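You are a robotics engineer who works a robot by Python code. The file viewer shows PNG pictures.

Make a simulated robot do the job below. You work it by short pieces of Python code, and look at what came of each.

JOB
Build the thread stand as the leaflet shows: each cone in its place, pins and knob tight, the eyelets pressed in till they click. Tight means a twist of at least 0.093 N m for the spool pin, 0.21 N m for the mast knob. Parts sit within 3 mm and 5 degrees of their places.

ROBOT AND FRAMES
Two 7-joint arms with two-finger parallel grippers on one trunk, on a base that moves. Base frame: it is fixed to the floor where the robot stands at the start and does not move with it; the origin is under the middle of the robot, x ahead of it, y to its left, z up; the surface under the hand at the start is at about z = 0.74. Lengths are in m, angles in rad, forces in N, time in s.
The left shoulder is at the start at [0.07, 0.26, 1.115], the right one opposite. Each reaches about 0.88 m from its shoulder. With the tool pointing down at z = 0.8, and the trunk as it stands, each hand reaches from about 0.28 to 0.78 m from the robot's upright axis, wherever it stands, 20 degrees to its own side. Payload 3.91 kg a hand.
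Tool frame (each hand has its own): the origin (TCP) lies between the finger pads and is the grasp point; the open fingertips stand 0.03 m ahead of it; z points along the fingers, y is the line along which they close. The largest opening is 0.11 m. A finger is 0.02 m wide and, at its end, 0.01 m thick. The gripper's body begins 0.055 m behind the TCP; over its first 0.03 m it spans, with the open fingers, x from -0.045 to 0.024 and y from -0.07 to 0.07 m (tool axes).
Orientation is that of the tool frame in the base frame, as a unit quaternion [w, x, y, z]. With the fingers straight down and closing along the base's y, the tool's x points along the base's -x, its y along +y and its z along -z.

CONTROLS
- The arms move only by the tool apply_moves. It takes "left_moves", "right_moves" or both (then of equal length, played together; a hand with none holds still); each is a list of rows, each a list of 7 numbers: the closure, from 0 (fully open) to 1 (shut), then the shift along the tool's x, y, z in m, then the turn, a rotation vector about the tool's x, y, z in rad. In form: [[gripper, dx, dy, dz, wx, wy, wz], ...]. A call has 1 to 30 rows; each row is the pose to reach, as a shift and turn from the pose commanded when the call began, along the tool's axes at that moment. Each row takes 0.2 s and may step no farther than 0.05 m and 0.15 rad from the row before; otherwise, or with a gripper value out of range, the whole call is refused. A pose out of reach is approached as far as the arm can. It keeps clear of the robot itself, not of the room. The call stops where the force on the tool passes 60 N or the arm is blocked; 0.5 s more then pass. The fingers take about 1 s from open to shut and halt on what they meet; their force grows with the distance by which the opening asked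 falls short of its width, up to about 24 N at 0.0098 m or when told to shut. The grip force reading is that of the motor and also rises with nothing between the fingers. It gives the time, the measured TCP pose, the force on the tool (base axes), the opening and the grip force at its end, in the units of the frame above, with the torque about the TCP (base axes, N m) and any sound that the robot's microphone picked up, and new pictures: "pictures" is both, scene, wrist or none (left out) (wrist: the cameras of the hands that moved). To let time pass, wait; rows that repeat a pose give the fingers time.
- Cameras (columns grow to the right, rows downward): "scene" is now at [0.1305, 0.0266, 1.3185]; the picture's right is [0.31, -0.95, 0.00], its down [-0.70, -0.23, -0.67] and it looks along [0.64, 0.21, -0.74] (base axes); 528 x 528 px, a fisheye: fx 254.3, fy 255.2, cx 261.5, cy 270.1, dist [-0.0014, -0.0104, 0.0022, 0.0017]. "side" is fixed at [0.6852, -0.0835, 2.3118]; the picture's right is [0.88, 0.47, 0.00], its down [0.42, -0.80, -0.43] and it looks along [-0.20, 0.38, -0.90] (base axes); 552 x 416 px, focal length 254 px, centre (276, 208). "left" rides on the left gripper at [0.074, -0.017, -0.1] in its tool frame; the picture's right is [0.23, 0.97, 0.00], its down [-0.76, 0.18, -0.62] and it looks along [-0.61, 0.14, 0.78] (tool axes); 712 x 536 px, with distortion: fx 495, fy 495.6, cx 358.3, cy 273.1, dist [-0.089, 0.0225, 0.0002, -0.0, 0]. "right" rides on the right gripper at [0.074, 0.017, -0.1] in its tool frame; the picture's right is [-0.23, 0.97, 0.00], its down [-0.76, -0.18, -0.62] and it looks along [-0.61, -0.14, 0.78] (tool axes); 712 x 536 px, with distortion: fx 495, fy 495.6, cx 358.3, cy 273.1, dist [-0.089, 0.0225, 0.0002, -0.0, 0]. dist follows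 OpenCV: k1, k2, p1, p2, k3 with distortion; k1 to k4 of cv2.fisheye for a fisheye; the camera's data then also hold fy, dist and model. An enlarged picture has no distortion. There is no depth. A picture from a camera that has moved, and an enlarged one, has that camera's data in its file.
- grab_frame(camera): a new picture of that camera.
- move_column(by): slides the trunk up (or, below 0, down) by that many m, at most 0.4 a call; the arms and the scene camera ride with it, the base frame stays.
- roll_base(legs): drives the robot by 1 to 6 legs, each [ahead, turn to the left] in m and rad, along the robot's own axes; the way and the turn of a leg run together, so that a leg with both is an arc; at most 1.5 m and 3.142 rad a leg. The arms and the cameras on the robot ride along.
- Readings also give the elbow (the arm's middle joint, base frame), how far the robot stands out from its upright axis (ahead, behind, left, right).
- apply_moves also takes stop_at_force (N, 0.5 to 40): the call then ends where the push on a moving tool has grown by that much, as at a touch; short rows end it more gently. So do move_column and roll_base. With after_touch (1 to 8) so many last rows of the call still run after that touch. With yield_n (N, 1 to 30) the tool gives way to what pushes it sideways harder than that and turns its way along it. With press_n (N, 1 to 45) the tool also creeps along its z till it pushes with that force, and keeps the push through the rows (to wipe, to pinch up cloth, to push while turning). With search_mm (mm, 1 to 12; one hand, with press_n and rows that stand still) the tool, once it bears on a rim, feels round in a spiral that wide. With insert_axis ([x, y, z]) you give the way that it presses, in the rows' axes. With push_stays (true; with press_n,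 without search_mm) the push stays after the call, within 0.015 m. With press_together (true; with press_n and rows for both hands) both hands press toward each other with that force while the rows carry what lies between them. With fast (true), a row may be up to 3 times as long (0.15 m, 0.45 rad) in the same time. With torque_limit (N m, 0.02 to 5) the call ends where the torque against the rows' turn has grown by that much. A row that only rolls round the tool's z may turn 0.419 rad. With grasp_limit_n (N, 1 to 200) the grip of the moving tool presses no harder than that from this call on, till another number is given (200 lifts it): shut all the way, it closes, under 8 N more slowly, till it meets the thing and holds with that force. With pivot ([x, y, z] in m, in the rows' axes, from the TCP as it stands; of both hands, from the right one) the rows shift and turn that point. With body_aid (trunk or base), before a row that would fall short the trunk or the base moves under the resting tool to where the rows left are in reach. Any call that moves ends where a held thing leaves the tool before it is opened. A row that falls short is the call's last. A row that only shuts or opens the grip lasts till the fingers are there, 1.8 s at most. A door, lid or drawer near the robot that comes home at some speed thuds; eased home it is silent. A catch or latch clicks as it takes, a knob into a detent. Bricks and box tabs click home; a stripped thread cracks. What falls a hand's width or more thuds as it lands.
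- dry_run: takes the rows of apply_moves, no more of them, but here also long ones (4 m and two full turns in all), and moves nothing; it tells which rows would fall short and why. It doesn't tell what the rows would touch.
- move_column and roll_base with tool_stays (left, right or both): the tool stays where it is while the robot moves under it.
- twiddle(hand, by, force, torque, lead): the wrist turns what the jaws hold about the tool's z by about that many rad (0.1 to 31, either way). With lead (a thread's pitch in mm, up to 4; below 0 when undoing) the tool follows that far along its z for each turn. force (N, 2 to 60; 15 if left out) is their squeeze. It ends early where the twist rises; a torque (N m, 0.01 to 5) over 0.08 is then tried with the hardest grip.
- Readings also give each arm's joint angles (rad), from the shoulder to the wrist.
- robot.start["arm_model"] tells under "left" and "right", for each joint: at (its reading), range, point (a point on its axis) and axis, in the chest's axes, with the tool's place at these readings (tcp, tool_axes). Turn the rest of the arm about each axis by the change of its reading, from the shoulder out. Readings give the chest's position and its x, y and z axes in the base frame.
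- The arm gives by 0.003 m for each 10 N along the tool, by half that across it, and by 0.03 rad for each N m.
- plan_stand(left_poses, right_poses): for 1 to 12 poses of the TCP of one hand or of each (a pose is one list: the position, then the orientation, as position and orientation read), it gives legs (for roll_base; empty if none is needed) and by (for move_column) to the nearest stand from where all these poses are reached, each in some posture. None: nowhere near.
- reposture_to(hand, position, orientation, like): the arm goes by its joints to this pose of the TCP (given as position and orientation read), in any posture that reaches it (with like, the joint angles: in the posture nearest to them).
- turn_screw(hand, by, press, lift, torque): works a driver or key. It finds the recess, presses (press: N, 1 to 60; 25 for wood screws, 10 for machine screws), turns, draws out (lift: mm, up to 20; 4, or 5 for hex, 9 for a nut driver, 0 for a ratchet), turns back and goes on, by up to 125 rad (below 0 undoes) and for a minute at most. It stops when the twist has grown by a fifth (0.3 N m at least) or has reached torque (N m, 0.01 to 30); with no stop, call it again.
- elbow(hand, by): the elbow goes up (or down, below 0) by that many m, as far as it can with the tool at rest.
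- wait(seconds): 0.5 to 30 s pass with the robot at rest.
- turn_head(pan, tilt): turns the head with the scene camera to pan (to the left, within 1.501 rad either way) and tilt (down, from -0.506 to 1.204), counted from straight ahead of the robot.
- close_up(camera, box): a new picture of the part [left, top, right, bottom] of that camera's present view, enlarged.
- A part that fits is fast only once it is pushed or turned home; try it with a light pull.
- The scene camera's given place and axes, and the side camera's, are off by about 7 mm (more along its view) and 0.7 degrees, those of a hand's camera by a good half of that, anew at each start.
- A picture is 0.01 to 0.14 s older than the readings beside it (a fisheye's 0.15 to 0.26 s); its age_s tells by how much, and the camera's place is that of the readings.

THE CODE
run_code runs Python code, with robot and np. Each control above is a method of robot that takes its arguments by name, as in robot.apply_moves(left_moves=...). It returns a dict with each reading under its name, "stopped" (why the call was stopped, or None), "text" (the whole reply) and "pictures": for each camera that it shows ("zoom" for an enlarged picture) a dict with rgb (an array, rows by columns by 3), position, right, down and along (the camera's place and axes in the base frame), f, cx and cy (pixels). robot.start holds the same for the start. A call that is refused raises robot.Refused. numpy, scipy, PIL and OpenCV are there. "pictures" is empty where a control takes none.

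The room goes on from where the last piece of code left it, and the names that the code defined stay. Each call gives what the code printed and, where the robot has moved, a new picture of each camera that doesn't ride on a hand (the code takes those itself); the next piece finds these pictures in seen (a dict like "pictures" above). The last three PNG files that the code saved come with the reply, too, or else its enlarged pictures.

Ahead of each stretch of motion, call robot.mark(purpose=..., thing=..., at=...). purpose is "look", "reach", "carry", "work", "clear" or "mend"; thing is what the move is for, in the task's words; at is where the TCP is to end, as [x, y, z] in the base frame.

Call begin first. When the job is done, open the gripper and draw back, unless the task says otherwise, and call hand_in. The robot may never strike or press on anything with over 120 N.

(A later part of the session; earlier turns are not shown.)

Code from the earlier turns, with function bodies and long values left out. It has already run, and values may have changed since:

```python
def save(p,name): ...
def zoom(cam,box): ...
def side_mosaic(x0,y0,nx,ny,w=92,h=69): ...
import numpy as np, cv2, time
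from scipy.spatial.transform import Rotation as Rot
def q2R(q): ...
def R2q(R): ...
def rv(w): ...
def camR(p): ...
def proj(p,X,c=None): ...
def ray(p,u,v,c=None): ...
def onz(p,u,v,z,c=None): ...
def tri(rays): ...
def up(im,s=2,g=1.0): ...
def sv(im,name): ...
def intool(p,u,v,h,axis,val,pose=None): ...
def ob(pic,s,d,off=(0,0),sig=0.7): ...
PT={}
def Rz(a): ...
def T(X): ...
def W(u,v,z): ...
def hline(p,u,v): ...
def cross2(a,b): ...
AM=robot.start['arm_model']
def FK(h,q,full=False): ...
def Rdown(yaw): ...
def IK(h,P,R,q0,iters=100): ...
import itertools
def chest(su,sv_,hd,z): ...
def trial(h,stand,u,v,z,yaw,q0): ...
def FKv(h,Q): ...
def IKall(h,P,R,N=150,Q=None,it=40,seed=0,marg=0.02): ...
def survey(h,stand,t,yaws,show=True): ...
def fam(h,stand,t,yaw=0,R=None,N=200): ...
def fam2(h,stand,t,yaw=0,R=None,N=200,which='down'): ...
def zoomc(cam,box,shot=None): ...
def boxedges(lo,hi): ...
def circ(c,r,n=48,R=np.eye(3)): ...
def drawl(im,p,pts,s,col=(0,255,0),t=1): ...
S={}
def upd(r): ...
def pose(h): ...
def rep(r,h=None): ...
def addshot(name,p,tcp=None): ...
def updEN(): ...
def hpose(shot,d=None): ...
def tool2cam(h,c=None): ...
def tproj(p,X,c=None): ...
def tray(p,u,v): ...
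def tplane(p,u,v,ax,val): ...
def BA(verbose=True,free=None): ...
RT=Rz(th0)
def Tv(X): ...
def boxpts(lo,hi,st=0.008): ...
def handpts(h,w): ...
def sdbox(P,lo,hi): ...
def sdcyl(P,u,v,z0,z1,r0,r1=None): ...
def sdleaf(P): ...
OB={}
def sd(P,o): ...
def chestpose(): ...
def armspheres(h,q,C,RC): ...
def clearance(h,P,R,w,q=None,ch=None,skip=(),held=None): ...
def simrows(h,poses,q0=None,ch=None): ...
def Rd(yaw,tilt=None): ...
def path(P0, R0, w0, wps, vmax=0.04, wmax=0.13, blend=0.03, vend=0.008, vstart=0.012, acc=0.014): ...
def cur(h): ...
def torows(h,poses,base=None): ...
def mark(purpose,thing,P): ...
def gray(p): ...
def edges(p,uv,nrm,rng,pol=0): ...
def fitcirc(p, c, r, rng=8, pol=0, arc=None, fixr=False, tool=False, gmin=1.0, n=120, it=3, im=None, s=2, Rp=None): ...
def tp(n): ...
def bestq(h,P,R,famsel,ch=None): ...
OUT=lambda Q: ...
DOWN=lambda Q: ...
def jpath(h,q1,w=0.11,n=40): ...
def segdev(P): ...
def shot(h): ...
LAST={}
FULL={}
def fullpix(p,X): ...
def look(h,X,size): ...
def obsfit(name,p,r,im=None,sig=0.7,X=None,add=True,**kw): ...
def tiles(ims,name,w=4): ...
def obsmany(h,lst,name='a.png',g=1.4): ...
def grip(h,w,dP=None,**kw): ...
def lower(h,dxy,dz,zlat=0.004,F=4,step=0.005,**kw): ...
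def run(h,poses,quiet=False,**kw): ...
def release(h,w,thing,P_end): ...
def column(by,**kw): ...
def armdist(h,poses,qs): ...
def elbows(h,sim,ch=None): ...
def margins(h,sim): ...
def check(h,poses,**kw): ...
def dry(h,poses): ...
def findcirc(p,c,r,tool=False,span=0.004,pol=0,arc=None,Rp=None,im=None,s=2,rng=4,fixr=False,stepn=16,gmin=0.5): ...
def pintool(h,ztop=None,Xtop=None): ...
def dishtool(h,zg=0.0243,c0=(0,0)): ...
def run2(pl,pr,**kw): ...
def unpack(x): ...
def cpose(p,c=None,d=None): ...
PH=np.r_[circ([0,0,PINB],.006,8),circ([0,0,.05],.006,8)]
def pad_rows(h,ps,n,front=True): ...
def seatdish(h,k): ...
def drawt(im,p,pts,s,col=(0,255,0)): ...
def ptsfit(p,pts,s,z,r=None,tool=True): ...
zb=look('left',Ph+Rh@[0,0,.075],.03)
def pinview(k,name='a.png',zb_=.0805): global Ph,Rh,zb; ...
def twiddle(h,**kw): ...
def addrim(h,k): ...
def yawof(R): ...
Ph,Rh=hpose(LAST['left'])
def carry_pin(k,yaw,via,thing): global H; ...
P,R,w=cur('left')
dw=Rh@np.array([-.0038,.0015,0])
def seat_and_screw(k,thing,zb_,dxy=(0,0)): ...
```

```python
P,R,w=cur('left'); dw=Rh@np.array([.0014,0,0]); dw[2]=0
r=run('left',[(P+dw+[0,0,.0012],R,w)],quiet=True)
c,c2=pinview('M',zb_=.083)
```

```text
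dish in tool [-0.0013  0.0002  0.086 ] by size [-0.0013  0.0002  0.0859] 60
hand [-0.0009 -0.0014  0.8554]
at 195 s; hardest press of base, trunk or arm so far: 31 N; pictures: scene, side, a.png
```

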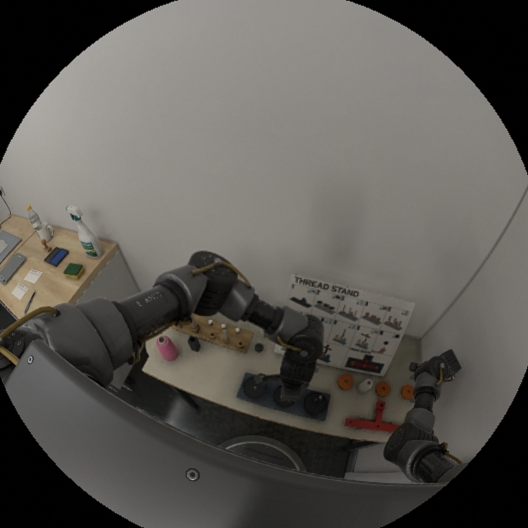

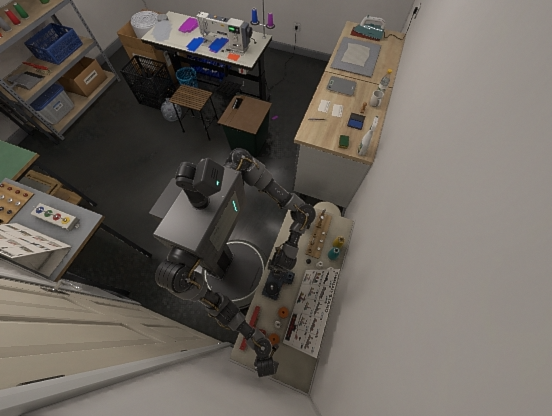

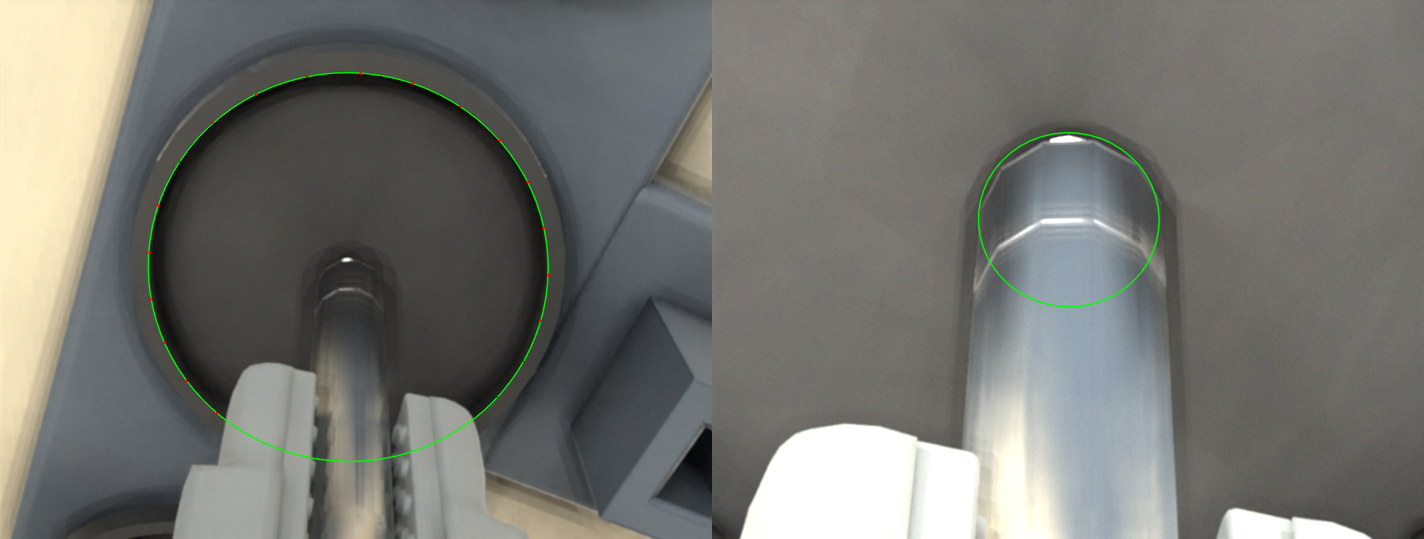

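```python
r=seat_and_screw('M','second spool pin',.083)
```

```text
t 196.6 stopped: stopped in row 5 (left hand): the force on the tool changed by as much as was asked; the commanded pose now lies on the row's line, as far along as the tool got
  left T [-0.0001 -0.0004  0.8497] yaw -79.8 zdir [-0.0001  0.0028 -1.    ] w 0.0116 gf 24.2 F [-1.1, 0.5, 0.2] M [0.0, 0.04, -0.03]
    q [1.084, -0.026, -1.946, 1.484, -1.173, -0.454, 1.707] el [0.036 0.213 1.205]
  * left joints allow a turn about the tool's z of : [5.061, -1.396]
  * hardest press of base, trunk or arm so far : 31 N
  * stops so far : 1
    off cmd mm [-1.4  0.3  7.6] mrad [2.8 0.1 3.5]
dish in tool [-0.0014  0.0004  0.0803] by size [-0.0014  0.0004  0.0802] 60
hand [-0.0006 -0.0008  0.8497]
gap to floor mm 3.2426278562044804
t 261.4 stopped: None
  left T [-0.0003  0.0005  0.8446] yaw 9.4 zdir [-0.006  -0.0001 -1.    ] w 0.0194 gf 0.0 F [0.0, -0.4, 0.3] M [0.06, -0.01, 0.0]
    q [1.271, -0.15, -2.307, 1.529, -0.869, -0.265, -2.84] el [0.056 0.17  1.263]
  * hardest press of base, trunk or arm so far : 31 N
  * stops so far : 1
  * fingers rolled : 23.562
  * strokes : 8
dish in tool [-0.0018 -0.0004  0.0754] by size [-0.0018 -0.0004  0.0755] 56
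hand [0.     0.     0.8448]
pin top in tool [-0.0015  0.0005 -0.0035] r 3.943 52
at 261 s; hardest press of base, trunk or arm so far: 31 N; pictures: scene, side, a.png
```

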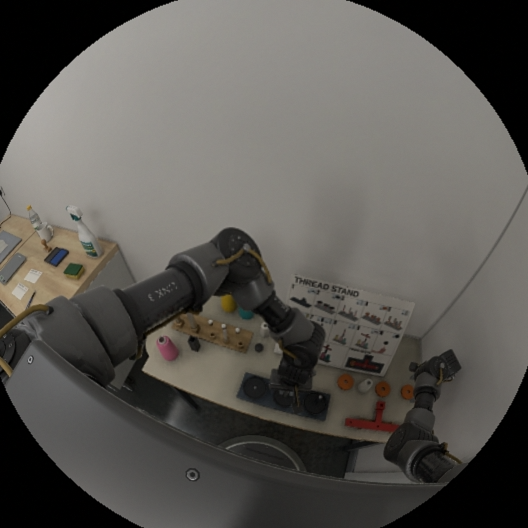

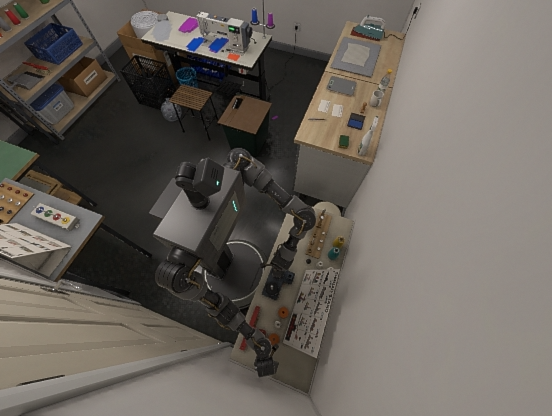

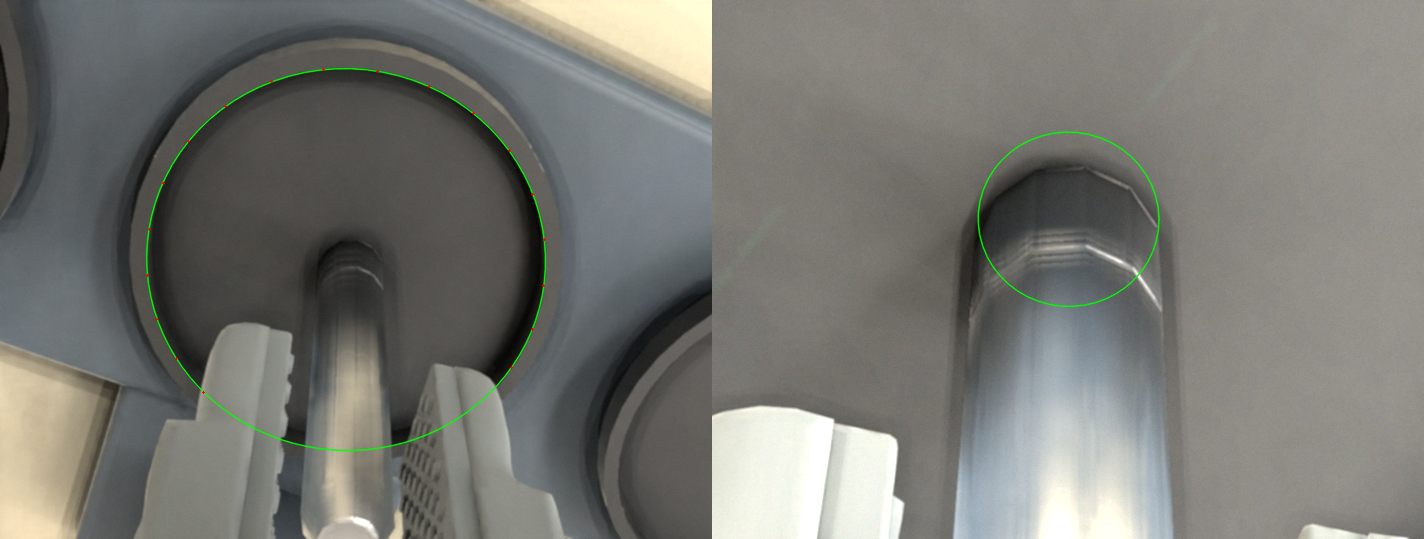

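```python
r=twiddle('left',by=8,lead=1.0,torque=0.15)
c,c2=pinview('M',zb_=.0815); cp,im=pintool('left',ztop=-.005)
```

```text
t 283.6 stopped: the twist at the wrist rose to the torque asked for
  left T [-0.0021 -0.      0.8439] yaw 86.6 zdir [ 0.0013 -0.0015 -1.    ] w 0.0194 gf 0.0 F [0.0, 0.3, 0.2] M [-0.03, -0.03, -0.02]
    q [1.105, -0.038, -2.009, 1.48, -1.114, -0.426, -1.662] el [0.039 0.21  1.211]
  * hardest press of base, trunk or arm so far : 31 N
  * stops so far : 1
  * fingers rolled : 1.763
  * strokes : 3
dish in tool [-0.0013 -0.0001  0.0745] by size [-0.0012 -0.0001  0.0743] 56
hand [-0.0008 -0.0008  0.8439]
pin top in tool [-0.0019  0.0004 -0.005 ] r 3.936 52
at 284 s; hardest press of base, trunk or arm so far: 31 N; pictures: scene, side, a.png
```

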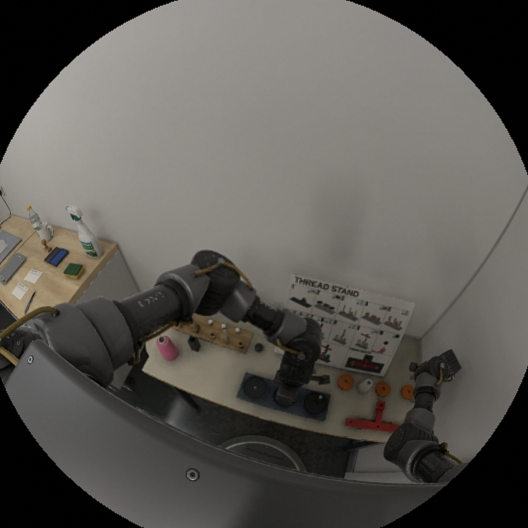

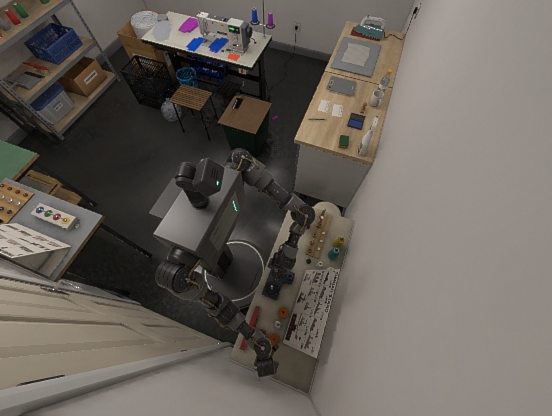

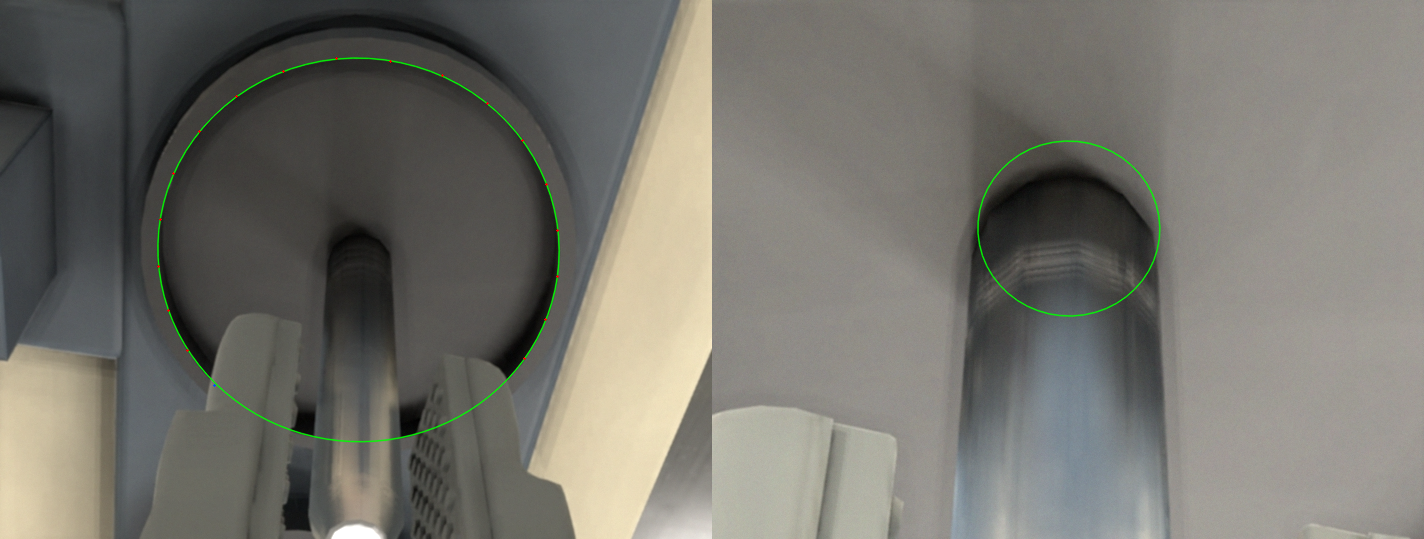

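```python
OB['pinM']=('cyl',*tp('studM')[:2],.76,.85,.006,.006)
P0,R0,w0=cur('left'); G=np.array([*PT['pin2'][:2],.828])
ps=path(P0,R0,w0,[(P0+[0,0,.06],Rd(92),0.026,.018),(W(.07,.14,.905),Rd(140),0.034,.05),(G+[0,0,.06],Rd(185),None,.025),(G+[0,0,.008],None,None)],vend=.005,wmax=.145)
check('left',ps,thr=.02); d=dry('left',ps); print(d)
if d[0]==0:
    mark('reach','third spool pin',G); r=run('left',ps)
    shot('left'); cp,im=pintool('left',Xtop=PT['pin2']); Ph,Rh=hpose(LAST['left']); print('pred',Rh.T@(PT['pin2']-Ph)); tiles([im,FULL['left']['rgb']],'a.png')
```

```text
check left 17 rows; ik err max 0.0001 q end [ 1.07  0.51 -1.74  1.28 -1.04 -0.3  -0.74] | finger-pinM 3mm@0, finger-pin2 11mm@16
   margins [1.77 0.37 0.58 0.81 0.21 1.58 1.41] elbow v 0.21 0.43 z 1.22 1.25
(0, 'every row is in reach')
t 287.4 stopped: None
  left T [0.1393 0.2561 0.8359] yaw -175.0 zdir [-0.    -0.002 -1.   ] w 0.0337 gf 0.0 F [-0.2, 0.3, 0.8] M [0.02, 0.01, 0.0]
    q [1.094, 0.515, -1.791, 1.299, -1.014, -0.276, -0.716] el [0.013 0.414 1.227]
  * left joints allow a turn about the tool's z of : [2.618, -4.189]
  * hardest press of base, trunk or arm so far : 31 N
  * stops so far : 1
    off cmd mm [ 1.   0.9 -0.1] mrad [-2.   0.  -0.2]
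pin top in tool [-0.0013  0.0017  0.0034] r 3.924 50
pred [-0.0022  0.0013  0.0034]
at 287 s; hardest press of base, trunk or arm so far: 31 N; pictures: scene, side, a.png
```

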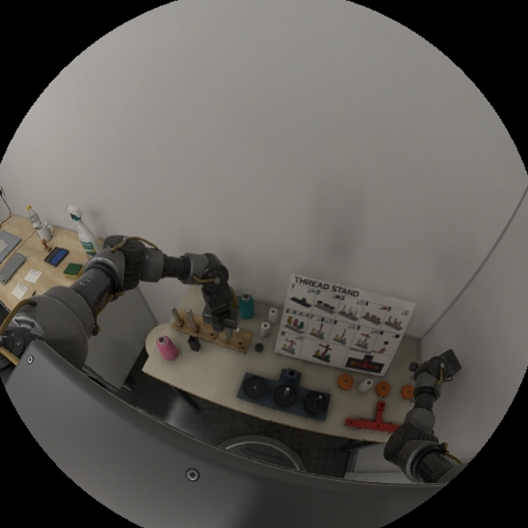

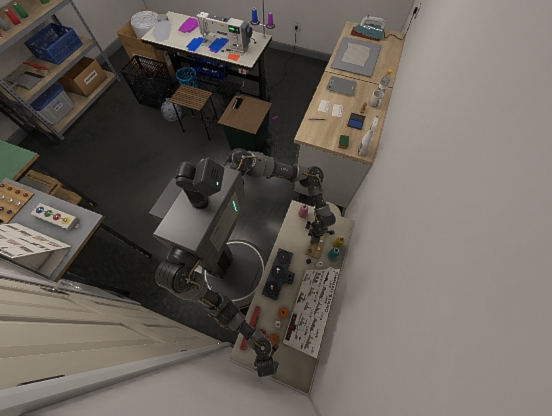

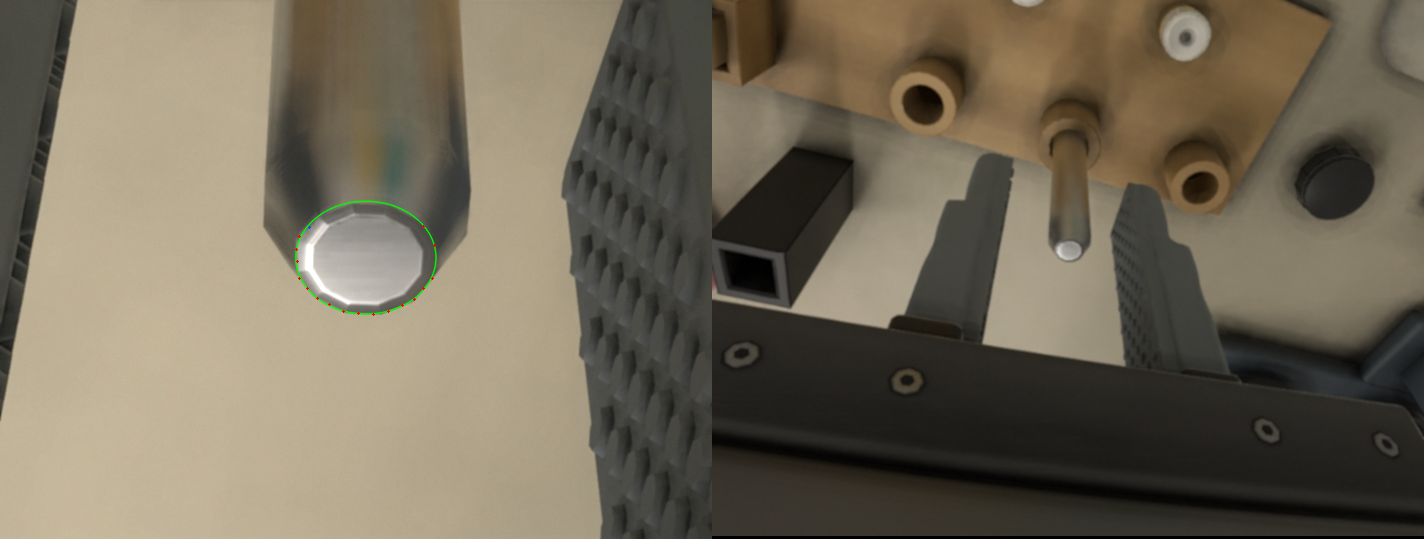

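```python
P,R,w=cur('left'); G=P-[0,0,.008]+R@[0,.0015,0]
r=run('left',[(G+[0,0,.003],R,.026),(G,R,.02),(G,R,0.0)],quiet=True); print(r['stopped'],S['left_gripper_width'])
del OB['pin2']
shot('left'); cp,im=pintool('left',Xtop=PT['pin2'])
R1=Rd(-75); H=PT['studL']+RT@[.0015,-.002,0]; H[2]=.773+cp[2]+.0865+.005; H[:2]-=(R1@[cp[0],0,0])[:2]; P0,R0,_=cur('left')
ps=path(P0,R0,0,[(P0+[0,0,.05],R0,None,.02),(H+[0,0,.022],R1,None,.015),(H,None,None)],vend=.003,wmax=.145,vmax=.035)
check('left',ps,held=PH,thr=.02,skip=('rack',)); d=dry('left',ps); print(d)
if d[0]==0:
    mark('carry','third spool pin',H-[0,0,.01]); r=run('left',ps); zb_=cp[2]+.0865; c,c2=pinview('L',zb_=zb_)
```

```text
None 0.0118
pin top in tool [-0.0015 -0.     -0.0052] r 3.876 53
 check left 17 rows; ik err max 0.0000 q end [ 0.9   0.3  -1.6   1.69 -1.4  -0.66  1.62] | held-studL 6mm@16, held-dishL 9mm@16
   margins [1.82 0.7  0.78 0.77 0.01 1.34 1.33] elbow v 0.33 0.42 z 1.16 1.25
(0, 'every row is in reach')
t 292.5 stopped: None
  left T [0.0023 0.1001 0.8591] yaw -75.1 zdir [-0.0028 -0.0002 -1.    ] w 0.0117 gf 24.5 F [0.3, -0.2, 0.3] M [0.01, -0.01, 0.03]
    q [1.075, 0.258, -1.887, 1.719, -1.194, -0.538, 1.71] el [0.034 0.318 1.207]
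  * left joints allow a turn about the tool's z of : [4.887, -1.396]
  * hardest press of base, trunk or arm so far : 31 N
  * stops so far : 1
    off cmd mm [ 1.5 -0.5 -0.2] mrad [-0.2  2.8 -2.2]
dish in tool [ 0.0011 -0.0032  0.09  ] by size [ 0.001  -0.0032  0.0902] 60
hand [0.0026 0.1001 0.8594]
at 292 s; hardest press of base, trunk or arm so far: 31 N; pictures: scene, side, a.png
```

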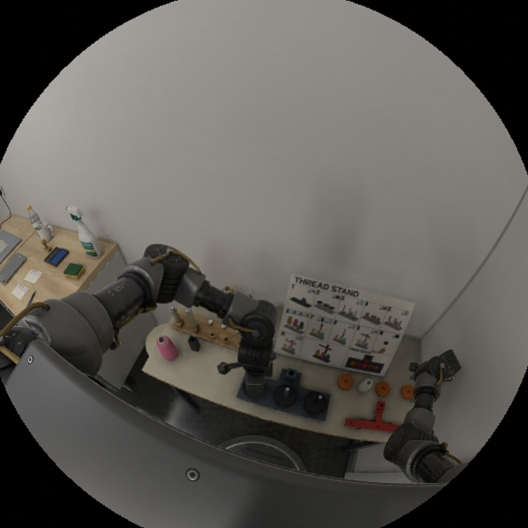

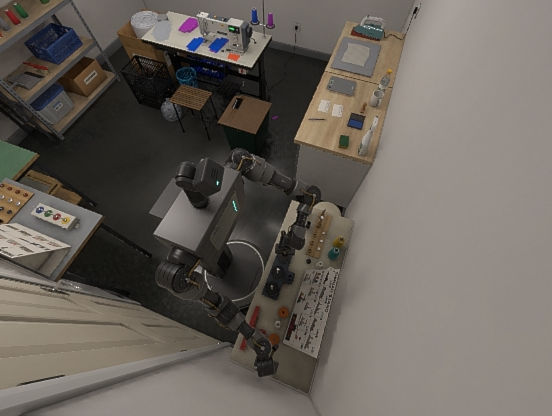

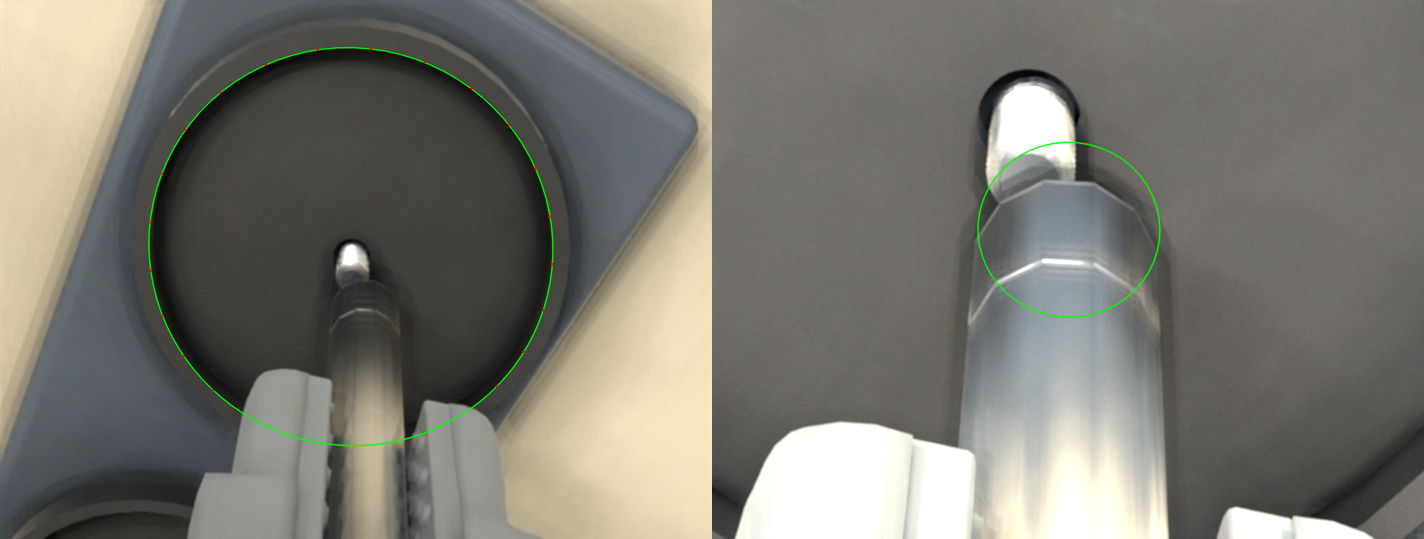

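```python
pb,_=ptsfit(zb,[(332,181),(381,183),(422,209),(289,202)],1,zb_,.006); print('pin bottom',pb)
sb,_=ptsfit(zb,[(279,108),(295,87),(319,80),(345,89),(360,110)],1,.0901+.006,.003); print('stud',sb)
P,R,w=cur('left'); dw=Rh@np.array([sb[0]-pb[0],sb[1]-pb[1],0]); dw[2]=0; print(RT.T@dw)
r=run('left',[(P+dw*.7-[0,0,.0015],R,w),(P+dw-[0,0,.0035],R,w)])
c,c2=pinview('L',zb_=zb_)
```

```text
pin bottom [-0.0024  0.0002  0.006 ]
stud [ 0.001 -0.003  0.003]
[-0.004   0.0024  0.    ]
t 293.3 stopped: None
  left T [-0.0021  0.102   0.857 ] yaw -75.1 zdir [-0.0028 -0.0002 -1.    ] w 0.0117 gf 24.0 F [-0.2, 0.0, -0.7] M [-0.03, -0.02, 0.0]
    q [1.065, 0.265, -1.892, 1.726, -1.187, -0.548, 1.709] el [0.031 0.322 1.206]
  * left joints allow a turn about the tool's z of : [4.887, -1.396]
  * hardest press of base, trunk or arm so far : 31 N
  * stops so far : 1
    off cmd mm [ 1.1 -1.1  1.2] mrad [-0.2  2.8 -2.2]
dish in tool [-0.0024  0.0005  0.0872] by size [-0.0023  0.0005  0.0868] 60
hand [-0.0026  0.1019  0.8566]
at 293 s; hardest press of base, trunk or arm so far: 31 N; pictures: scene, side, a.png
```

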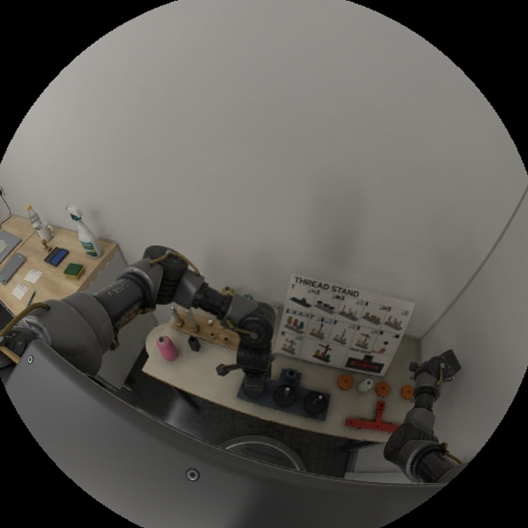

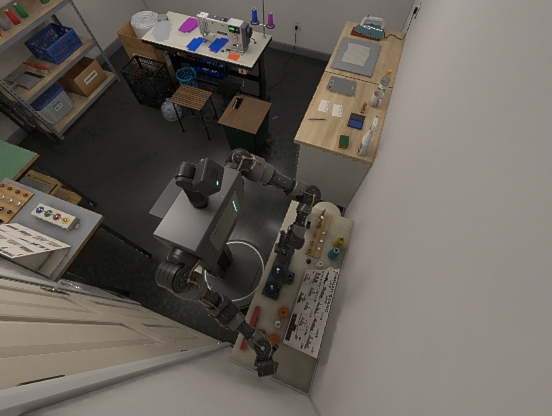

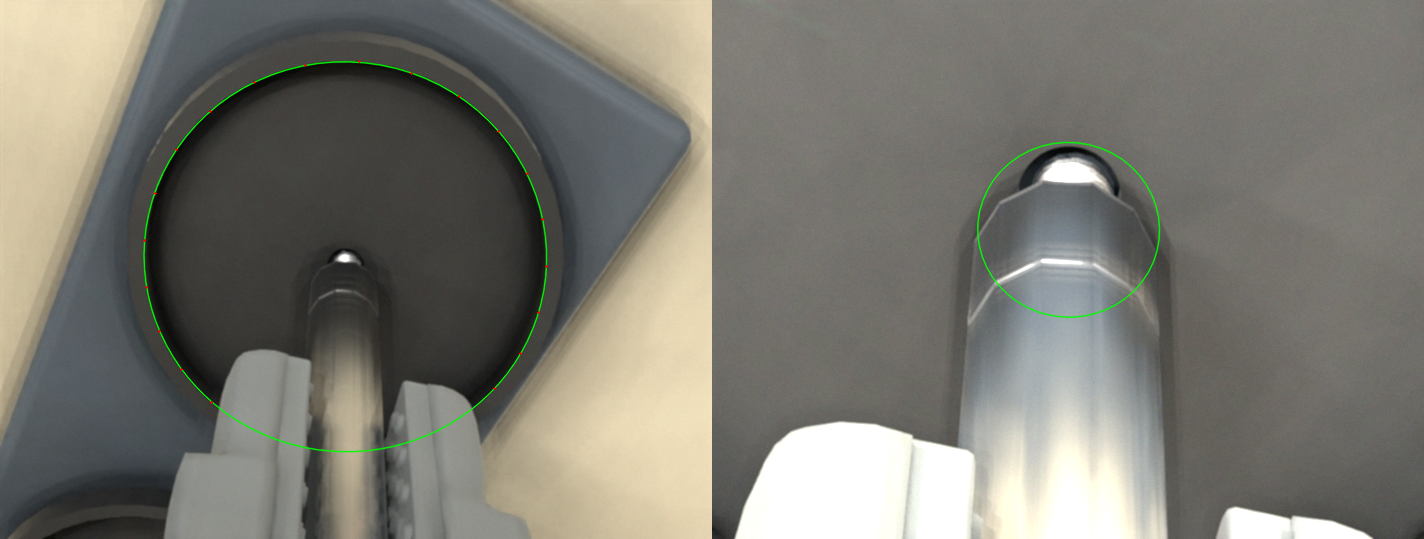

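```python
r=seat_and_screw('L','third spool pin',zb_,dxy=(0,.0003))
if 'fingers rolled' in r and not r['stopped']:
    r=twiddle('left',by=8,lead=1.0,torque=0.15); c,c2=pinview('L',zb_=zb_)
```

```text
t 294.9 stopped: stopped in row 6 (left hand): the force on the tool changed by as much as was asked; the commanded pose now lies on the row's line, as far along as the tool got
  left T [-0.0009  0.1007  0.8494] yaw -75.1 zdir [-0.0013 -0.0015 -1.    ] w 0.0117 gf 23.7 F [0.8, -2.8, 0.4] M [-0.12, -0.03, -0.04]
    q [1.052, 0.267, -1.894, 1.703, -1.166, -0.553, 1.677] el [0.028 0.325 1.199]
  * left joints allow a turn about the tool's z of : [4.887, -1.396]
  * hardest press of base, trunk or arm so far : 31 N
  * stops so far : 1
    off cmd mm [ 1.9 -2.4  7.6] mrad [-1.5  1.3 -2.2]
dish in tool [-0.0017 -0.0002  0.0795] by size [-0.0017 -0.0002  0.0793] 59
hand [-0.0011  0.1013  0.8489]
gap to floor mm 4.071439543047256
t 359.0 stopped: None
  left T [-0.0016  0.101   0.8457] yaw 23.9 zdir [ 0.0023 -0.0017 -1.    ] w 0.0196 gf 0.0 F [-0.7, -0.2, -0.8] M [0.02, 0.0, -0.02]
    q [1.159, 0.204, -2.094, 1.709, -1.014, -0.482, -2.803] el [0.047 0.302 1.227]
  * hardest press of base, trunk or arm so far : 31 N
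  * stops so far : 1
  * fingers rolled : 23.387
  * strokes : 8
dish in tool [-0.0014  0.0011  0.076 ] by size [-0.0011  0.001   0.0752] 54
hand [-0.0005  0.1006  0.8454]
pin top in tool [-0.0007  0.0001 -0.0052] r 3.878 52
t 380.7 stopped: the twist at the wrist rose to the torque asked for
  left T [-0.0009  0.1002  0.8432] yaw 94.0 zdir [-0.0014  0.0015 -1.    ] w 0.0205 gf 0.0 F [-0.4, 0.1, -0.8] M [0.01, -0.01, 0.01]
    q [1.016, 0.267, -1.848, 1.676, -1.192, -0.576, -1.682] el [0.02  0.325 1.189]
  * hardest press of base, trunk or arm so far : 31 N
  * stops so far : 1
  * fingers rolled : 1.885
  * strokes : 3
dish in tool [-0.0019  0.0007  0.0739] by size [-0.0018  0.0007  0.0738] 55
hand [-0.0005  0.1     0.8433]
at 381 s; hardest press of base, trunk or arm so far: 31 N; pictures: scene, side, a.png
```

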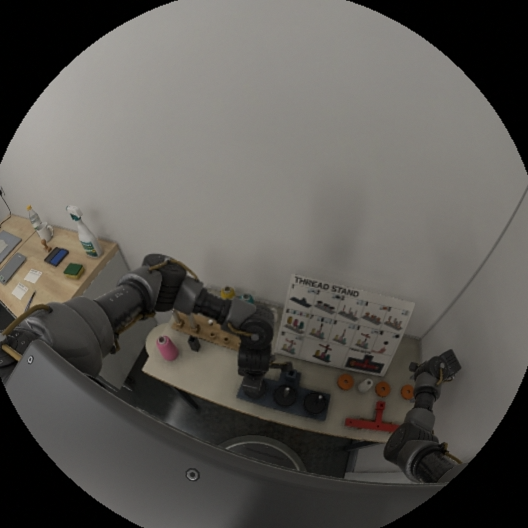

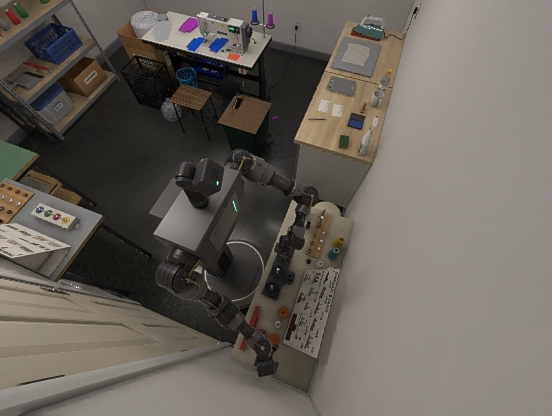

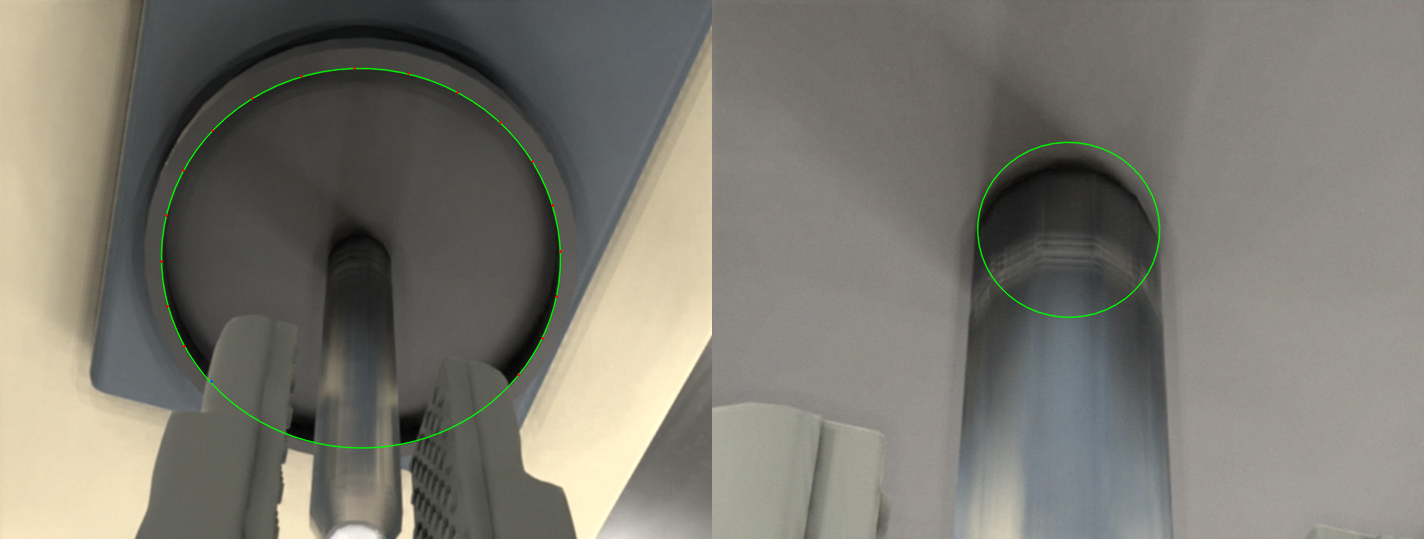

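```python
OB['pinL']=('cyl',*tp('studL')[:2],.76,.85,.006,.006)
for k in 'LMR': OB.pop('stud'+k,None); PT['top'+k]=np.array([*PT['stud'+k][:2],.8497])
PADH=circ([0,0,.0315],.029,16)
def padtrip(q0,Pp,Rp,k,yaw,ch=None,zc=.90):
    H=PT['top'+k].copy(); H[2]=.887
    ps=path(Pp,Rp,.05,[(Pp+[0,0,.07],None,None,.05),(H+[0,0,zc-.887]+RT@[.01,-.05,0],Rd(yaw),None,.04),(H,None,None,.002),(H-[0,0,.085],None,None)],wmax=.145)
    sim=simrows('right',ps,q0,ch); q=check('right',ps,qs=sim,ch=ch,held=PADH,skip=('pad1','pad2','pad3','table','pin'+k,'dish'+k)); Q=np.array([a for a,e in sim]); print('   min j2 %.2f at j1 %.2f; min j6 %.2f'%(Q[:,1].min(),Q[Q[:,1].argmin(),0],Q[:,5].min())); return q,ps
C,RC=chestpose()
for dz in [0,.035]:
    ch=(C+[0,0,dz],RC); print('trunk',ch[0][2])
    Pp=np.array([*PT['pad3'][:2],.7715]); q=simrows('right',[(Pp,Rd(-88),.07)],ch=ch)[-1][0]
    for k,yaw in [('R',-88),('M',-88),('L',-60)]:
        print(k); padtrip(q,Pp,Rd(-88),k,yaw,ch)
```

```text
trunk 1.3911
R
 check right 15 rows; ik err max 0.0001 q end [ 0.06 -0.02 -0.73  1.54  0.88 -1.61  1.36] | arm-rwall 20mm@0
   margins [1.21 0.38 1.6  0.63 0.51 0.04 1.38] elbow v -0.34 -0.24 z 1.02 1.05
   min j2 -0.02 at j1 0.06; min j6 -1.97
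M
 check right 18 rows; ik err max 0.0001 q end [ 0.13 -0.18 -0.85  1.33  0.86 -1.55  1.53] | held-pinR 8mm@10, finger-pinR 11mm@10, arm-rwall 20mm@0
   margins [1.28 0.22 1.44 0.74 0.49 0.05 1.26] elbow v -0.32 -0.17 z 1.03 1.05
   min j2 -0.18 at j1 0.13; min j6 -1.96
L
 check right 20 rows; ik err max 0.0001 q end [ 0.2  -0.38 -0.87  1.04  0.66 -1.43  1.3 ] | finger-pinR 4mm@10, held-pinR 6mm@10, held-pinM 10mm@12, arm-rwall 20mm@0
   margins [1.31 0.02 1.46 0.81 0.59 0.11 1.63] elbow v -0.31 -0.1 z 1.02 1.06
   min j2 -0.38 at j1 0.20; min j6 -1.90
trunk 1.4261
R
 check right 15 rows; ik err max 0.0000 q end [ 0.02 -0.15 -0.54  1.39  0.92 -1.42  1.16] | arm-rwall 20mm@0
   margins [1.17 0.25 1.6  0.76 0.39 0.14 1.57] elbow v -0.32 -0.19 z 1.05 1.09
   min j2 -0.15 at j1 0.02; min j6 -1.87
M
 check right 18 rows; ik err max 0.0001 q end [ 0.09 -0.29 -0.66  1.17  0.88 -1.35  1.35] | held-pinR 8mm@10, finger-pinR 11mm@10, arm-rwall 20mm@0
   margins [1.24 0.11 1.46 0.88 0.34 0.15 1.5 ] elbow v -0.29 -0.14 z 1.06 1.09
   min j2 -0.29 at j1 0.09; min j6 -1.86
L
 check right 20 rows; ik err max 0.0001 q end [ 0.21 -0.39 -0.8   0.91  0.45 -1.31  1.46] | finger-pinR 4mm@10, held-pinR 6mm@10, held-pinM 10mm@12, arm-rwall 20mm@0
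   margins [1.3  0.01 1.5  0.87 0.49 0.22 1.54] elbow v -0.29 -0.1 z 1.06 1.1
   min j2 -0.39 at j1 0.20; min j6 -1.79
at 381 s; hardest press of base, trunk or arm so far: 31 N; pictures: none, as the robot has not moved
```

```python
def bodym(Q): return Q[:,1]-np.interp(Q[:,0],[.2,.45,.6,.9,1.2],[-.13,-.22,-.29,-.42,-.5])
def summ(h,ps,q0,ch=None):
    sim=simrows(h,ps,q0,ch); Q=np.array([a for a,e in sim]); rg=np.array(AM[h]['range']); m=np.minimum(Q-rg[:,0],rg[:,1]-Q).min(0); E=elbows(h,sim,ch)
    return Q[-1],'m%.2f(j%d) body%.2f elv%.2f err%.3f'%(m.min(),m.argmin()+1,bodym(Q).min(),E[:,1].min(),max(e for a,e in sim))
def padpath(Pp,Rp,k,yaw,zc=.895):
    H=PT['top'+k].copy(); H[2]=.887
    return path(Pp,Rp,.05,[(Pp+[0,0,.06],None,None,.05),(W(.045,-.22,.89),None,None,.06),(H+[0,0,zc-.887]+RT@[.02,-.03,0],Rd(yaw),None,.02),(H,None,None,.002),(H-[0,0,.085],None,None)],wmax=.145)
for dz in [0,.035]:
    ch=(C+[0,0,dz],RC); print('trunk',ch[0][2])
    for pad,y0 in [('pad3',-88),('pad2',-20),('pad1',-20)]:
        Pp=np.array([*PT[pad][:2],.7715]); Q,E,m=IKall('right',RC.T@(Pp-ch[0]),RC.T@Rd(y0),N=500); El=Tv(ch[0]+E@RC.T)
        k=(Q[:,2]<1)&(Q[:,1]<1.2); Q,El=Q[k],El[k]
        for ve in [-.30,-.35,-.39]:
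            kk=np.where(El[:,2]<1.16)[0]; i=kk[np.abs(El[kk,1]-ve).argmin()]
            s=''
            for kx,yaw in [('R',y0),('M',y0),('L',y0)]: s+=' | '+kx+' '+summ('right',padpath(Pp,Rd(y0),kx,yaw),Q[i],ch)[1]
            print(pad,El[i].round(2),s)
```

```text
trunk 1.3911
pad3 [-0.14 -0.3   1.05]  | R m0.07(j6) body0.12 elv-0.32 err0.000 | M m0.08(j6) body-0.02 elv-0.32 err0.000 | L m0.03(j2) body-0.24 elv-0.32 err0.000
pad3 [-0.17 -0.35  1.05]  | R m0.09(j6) body-0.05 elv-0.35 err0.000 | M m0.10(j6) body-0.08 elv-0.35 err0.000 | L m0.10(j2) body-0.17 elv-0.35 err0.000
pad3 [-0.16 -0.39  1.06]  | R m0.01(j6) body-0.25 elv-0.39 err0.000 | M m0.01(j7) body-0.26 elv-0.39 err0.000 | L m0.01(j7) body-0.26 elv-0.39 err0.000
pad2 [-0.19 -0.29  1.03]  | R m0.10(j6) body0.05 elv-0.29 err0.000 | M m0.12(j6) body-0.01 elv-0.29 err0.000 | L m0.12(j6) body-0.14 elv-0.29 err0.000
pad2 [-0.17 -0.34  1.04]  | R m0.01(j2) body-0.26 elv-0.33 err0.002 | M m0.01(j2) body-0.26 elv-0.33 err0.002 | L m0.01(j2) body-0.26 elv-0.33 err0.000
pad2 [-0.15 -0.39  1.07]  | R m0.01(j5) body-0.25 elv-0.39 err0.000 | M m0.01(j5) body-0.26 elv-0.39 err0.000 | L m0.01(j2) body-0.26 elv-0.39 err0.000
pad1 [-0.15 -0.3   1.05]  | R m0.01(j6) body-0.25 elv-0.29 err0.000 | M m0.01(j6) body-0.26 elv-0.29 err0.000 | L m0.01(j2) body-0.26 elv-0.29 err0.000
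pad1 [-0.07 -0.35  1.1 ]  | R m0.01(j7) body0.56 elv-0.42 err0.041 | M m0.01(j7) body0.31 elv-0.42 err0.046 | L m0.01(j7) body0.04 elv-0.42 err0.039
pad1 [-0.04 -0.36  1.14]  | R m0.01(j7) body0.56 elv-0.42 err0.041 | M m0.01(j7) body0.31 elv-0.42 err0.046 | L m0.01(j7) body0.04 elv-0.42 err0.039
trunk 1.4261
pad3 [-0.12 -0.3   1.09]  | R m0.16(j6) body-0.00 elv-0.31 err0.000 | M m0.14(j2) body-0.14 elv-0.31 err0.000 | L m0.01(j2) body-0.26 elv-0.31 err0.000
pad3 [-0.16 -0.35  1.09]  | R m0.22(j6) body0.08 elv-0.35 err0.000 | M m0.23(j6) body0.02 elv-0.35 err0.000 | L m0.10(j2) body-0.15 elv-0.35 err0.000
pad3 [-0.15 -0.39  1.1 ]  | R m0.16(j6) body-0.09 elv-0.39 err0.000 | M m0.02(j7) body-0.09 elv-0.39 err0.000 | L m0.01(j7) body-0.14 elv-0.39 err0.000
pad2 [-0.18 -0.3   1.07]  | R m0.22(j6) body0.10 elv-0.30 err0.000 | M m0.23(j6) body0.02 elv-0.30 err0.000 | L m0.09(j2) body-0.16 elv-0.30 err0.000
pad2 [-0.17 -0.35  1.08]  | R m0.15(j6) body-0.11 elv-0.35 err0.000 | M m0.17(j2) body-0.11 elv-0.34 err0.000 | L m0.10(j2) body-0.15 elv-0.35 err0.000
pad2 [-0.14 -0.39  1.11]  | R m0.01(j7) body0.54 elv-0.43 err0.019 | M m0.01(j7) body0.29 elv-0.43 err0.021 | L m0.01(j7) body-0.00 elv-0.43 err0.015
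pad1 [-0.14 -0.3   1.08]  | R m0.11(j2) body-0.17 elv-0.30 err0.000 | M m0.12(j2) body-0.15 elv-0.30 err0.000 | L m0.09(j2) body-0.15 elv-0.30 err0.000
pad1 [-0.05 -0.34  1.15]  | R m0.01(j7) body0.54 elv-0.41 err0.019 | M m0.01(j7) body0.29 elv-0.41 err0.021 | L m0.01(j7) body-0.00 elv-0.41 err0.015
pad1 [-0.05 -0.34  1.15]  | R m0.01(j7) body0.54 elv-0.41 err0.019 | M m0.01(j7) body0.29 elv-0.41 err0.021 | L m0.01(j7) body-0.00 elv-0.41 err0.015
at 381 s; hardest press of base, trunk or arm so far: 31 N; pictures: none, as the robot has not moved
```

```python
def fastsim(h,poses,Q0,ch):
    # batch of start postures along one list of poses, min-norm steps
    C,RC=ch; Q=np.array(Q0,float); out=[]; rg=np.array(AM[h]['range'])
    for P,R,w in poses:
        Pl=RC.T@(P-C); Rl=RC.T@R
        for k in range(3):
            p,r,pts,axs=FKv(h,Q); e=np.c_[Pl-p,.3*Rot.from_matrix(Rl@r.transpose(0,2,1)).as_rotvec()]
            J=np.concatenate([np.cross(axs,p[:,None]-pts),.3*axs],2).transpose(0,2,1)
            dq=np.einsum('nji,nj->ni',J,np.linalg.solve(J@J.transpose(0,2,1)+2e-4*np.eye(6),e[...,None])[...,0])
            Q=Q+dq*(.5 if k==0 else 1)
        out.append((Q.copy(),Tv(C+pts[:,3]@RC.T),np.linalg.norm(e,axis=1)))
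    return np.array([o[0] for o in out]),np.array([o[1] for o in out]),np.array([o[2] for o in out])
def perturb(h,q,amt=.06):
    p,r,pts,axs=FKv(h,q[None]); J=np.c_[np.cross(axs[0],p[0]-pts[0]),.3*axs[0]].T; n=np.linalg.svd(J)[2][-1]; return np.array([q,q+amt*n,q-amt*n])
def score(h,ps,q0,ch,amt=.06):
    Q,E,e=fastsim(h,ps,perturb(h,q0,amt),ch); rg=np.array(AM[h]['range']); Qf=Q.reshape(-1,7)
    m=np.minimum(Qf-rg[:,0],rg[:,1]-Qf).min(); b=bodym(Qf).min(); ev=E[...,1].min()
    camf=(Qf[:,5]+1.72+0.45*np.clip(np.abs(Qf[:,6]+Qf[:,4])-.55,0,1)).min()
    return min((m-.1),b+.02,(ev+.41)*2,camf+.05)-e.max()*20,Q[-1,0],(m,b,ev,camf)
def carrypath(Pp,y0,k,x,zend=.085,w=.05,zh=.887):
    H=PT['top'+k].copy(); H[2]=zh; y1,y2,uv,vv=x
    via=W(uv,vv,zh+.006)
    return path(Pp,Rd(y0),w,[(Pp+[0,0,.05],Rd(y0),None,.04),(via,Rd(y1),None,.06),(H+[0,0,.008],Rd(y2),None,.008),(H,None,None,.002)]+([(H-[0,0,zend],None,None)] if zend else []),wmax=.145)
ch=(C+[0,0,.035],RC)
Pp=np.array([*PT['pad3'][:2],.7715]); q3=simrows('right',[(Pp,Rd(-88),.07)])[-1][0]; Pp2=Pp+[0,0,.035]
t0=time.time()
for k in 'RM':
    res=[]
    for y1,y2,uv in itertools.product([-100,-85,-65,-45],[-110,-85,-60,-30],[.03,.09,.13]):
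        x=(y1,y2,uv,-.26); s,qe,d=score('right',carrypath(Pp2,-88,k,x),q3,ch); res.append((s,x,d,qe))
    res.sort(key=lambda a:-a[0])
    for a in res[:4]: print(k,round(a[0],3),a[1],np.round(a[2],2),a[3].round(2))
print(time.time()-t0)
```

```text
R 0.038 (-45, -30, 0.09, -0.26) [ 0.19  0.06 -0.3   0.16] [ 0.01 -0.06 -0.57  1.45  0.54 -1.47  0.54]
R 0.037 (-45, -30, 0.13, -0.26) [ 0.19  0.05 -0.3   0.17] [ 0.01 -0.07 -0.57  1.45  0.56 -1.47  0.52]
R 0.034 (-45, -30, 0.03, -0.26) [ 0.19  0.06 -0.31  0.16] [ 0.01 -0.06 -0.57  1.45  0.51 -1.48  0.56]
R 0.028 (-65, -30, 0.13, -0.26) [ 0.19  0.05 -0.3   0.25] [ 0.01 -0.07 -0.57  1.44  0.6  -1.47  0.48]
M -0.087 (-45, -30, 0.03, -0.26) [ 0.19 -0.06 -0.31  0.16] [ 0.1  -0.18 -0.74  1.25  0.49 -1.43  0.78]
M -0.093 (-45, -30, 0.09, -0.26) [ 0.2  -0.07 -0.3   0.16] [ 0.1  -0.19 -0.74  1.24  0.53 -1.43  0.74]
M -0.095 (-45, -30, 0.13, -0.26) [ 0.19 -0.08 -0.3   0.17] [ 0.1  -0.2  -0.74  1.24  0.56 -1.42  0.71]
M -0.096 (-65, -30, 0.03, -0.26) [ 0.18 -0.07 -0.32  0.33] [ 0.1  -0.19 -0.74  1.25  0.52 -1.43  0.75]
2.1223950386047363
at 381 s; hardest press of base, trunk or arm so far: 31 N; pictures: none, as the robot has not moved
```

```python
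def padtool(h,zg,c0=(0,0),span=.004):
    Ph,Rh=hpose(LAST[h]); z=look(h,Ph+Rh@[c0[0],c0[1],zg],0.075); o=tool2cam(h)[0]; im=up(z['rgb'],1,1.3)
    c1,r1,n,e=findcirc(z,[c0[0],c0[1],zg],.029,tool=True,im=im,s=1,span=span,arc=(180,100))
    c2,r2,n2,e2=fitcirc(z,c1,.007,tool=True,im=im,s=1,rng=6)
    cs=o+(c2-o)*.029/r1; print('pad in tool',c1,'hole',c2,'r %.2f %.2f'%(r1*1e3,r2*1e3),'by size',cs,n,n2); return c2,cs,im
shot('right'); Ph,Rh=hpose(LAST['right']); c0=Rh.T@(PT['pad3']-Ph); print('pred',c0)
c2,cs,im=padtool('right',c0[2],c0[:2])
P,R,w=cur('right'); G=P+R@np.array([c2[0],c2[1],c2[2]-.0232])
ps=path(P,R,w,[(G+[0,0,.012],None,None,.01),(G,None,None)],vmax=.02,vend=.005,vstart=.008); check('right',ps)
mark('reach','first orange pad',G); r=run('right',ps)
shot('right'); c2,cs,im=padtool('right',.0235)
if np.hypot(*c2[:2])<.004 and cs[2]<.026:
    r=grip('right',0.044); shot('right'); c2,cs,im=padtool('right',.0235)
sv(im,'a.png')
```

```text
pred [-0.      0.0016  0.0604]
pad in tool [-0.0025  0.0018  0.0604] hole [-0.0024  0.0018  0.0604] r 29.01 7.17 by size [-0.0024  0.0018  0.0603] 60 120
 check right 3 rows; ik err max 0.0000 q end [ 0.39  0.05  0.45  1.01  0.61 -1.35  0.49] | finger-table 3mm@2, finger-redarm 4mm@2, finger-pad3 7mm@2, arm-rwall 17mm@2
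   margins [1.51 0.45 2.12 0.98 0.8  0.56 2.51] elbow v -0.3 -0.3 z 1.05 1.05
t 381.8 stopped: None
  right T [ 0.109  -0.4508  0.7699] yaw -87.9 zdir [ 0.0015  0.0013 -1.    ] w 0.0788 gf 0.1 F [-0.8, -0.8, -0.2] M [0.01, -0.02, 0.0]
    q [0.387, 0.044, 0.461, 1.012, 0.599, -1.34, 0.485] el [-0.133 -0.295  1.052]
  * right joints allow a turn about the tool's z of : [4.363, -6.283]
  * hardest press of base, trunk or arm so far : 31 N
  * stops so far : 1
    off cmd mm [-1.5 -0.1 -2.9] mrad [ 1.3 -1.5  1.9]
pad in tool [-0.0006 -0.0003  0.0235] hole [-0.0005 -0.0003  0.0235] r 29.27 7.24 by size [ 0.0002 -0.0001  0.0224] 60 120
t 382.5 stopped: None
  right T [ 0.1092 -0.4508  0.7697] yaw -87.9 zdir [ 0.0015  0.0013 -1.    ] w 0.053 gf 22.5 F [0.7, 0.2, -0.2] M [0.01, -0.01, 0.0]
    q [0.387, 0.044, 0.461, 1.012, 0.599, -1.34, 0.485] el [-0.133 -0.296  1.053]
  * right joints allow a turn about the tool's z of : [4.363, -6.283]
  * hardest press of base, trunk or arm so far : 31 N
  * stops so far : 1
    off cmd mm [-1.3 -0.1 -3.1] mrad [ 1.3 -1.5  1.9]
pad in tool [-0.0003 -0.0003  0.0235] hole [-0.0003 -0.0003  0.0235] r 29.30 7.24 by size [ 0.0005 -0.0001  0.0223] 49 120
at 383 s; hardest press of base, trunk or arm so far: 31 N; pictures: scene, side, a.png
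```

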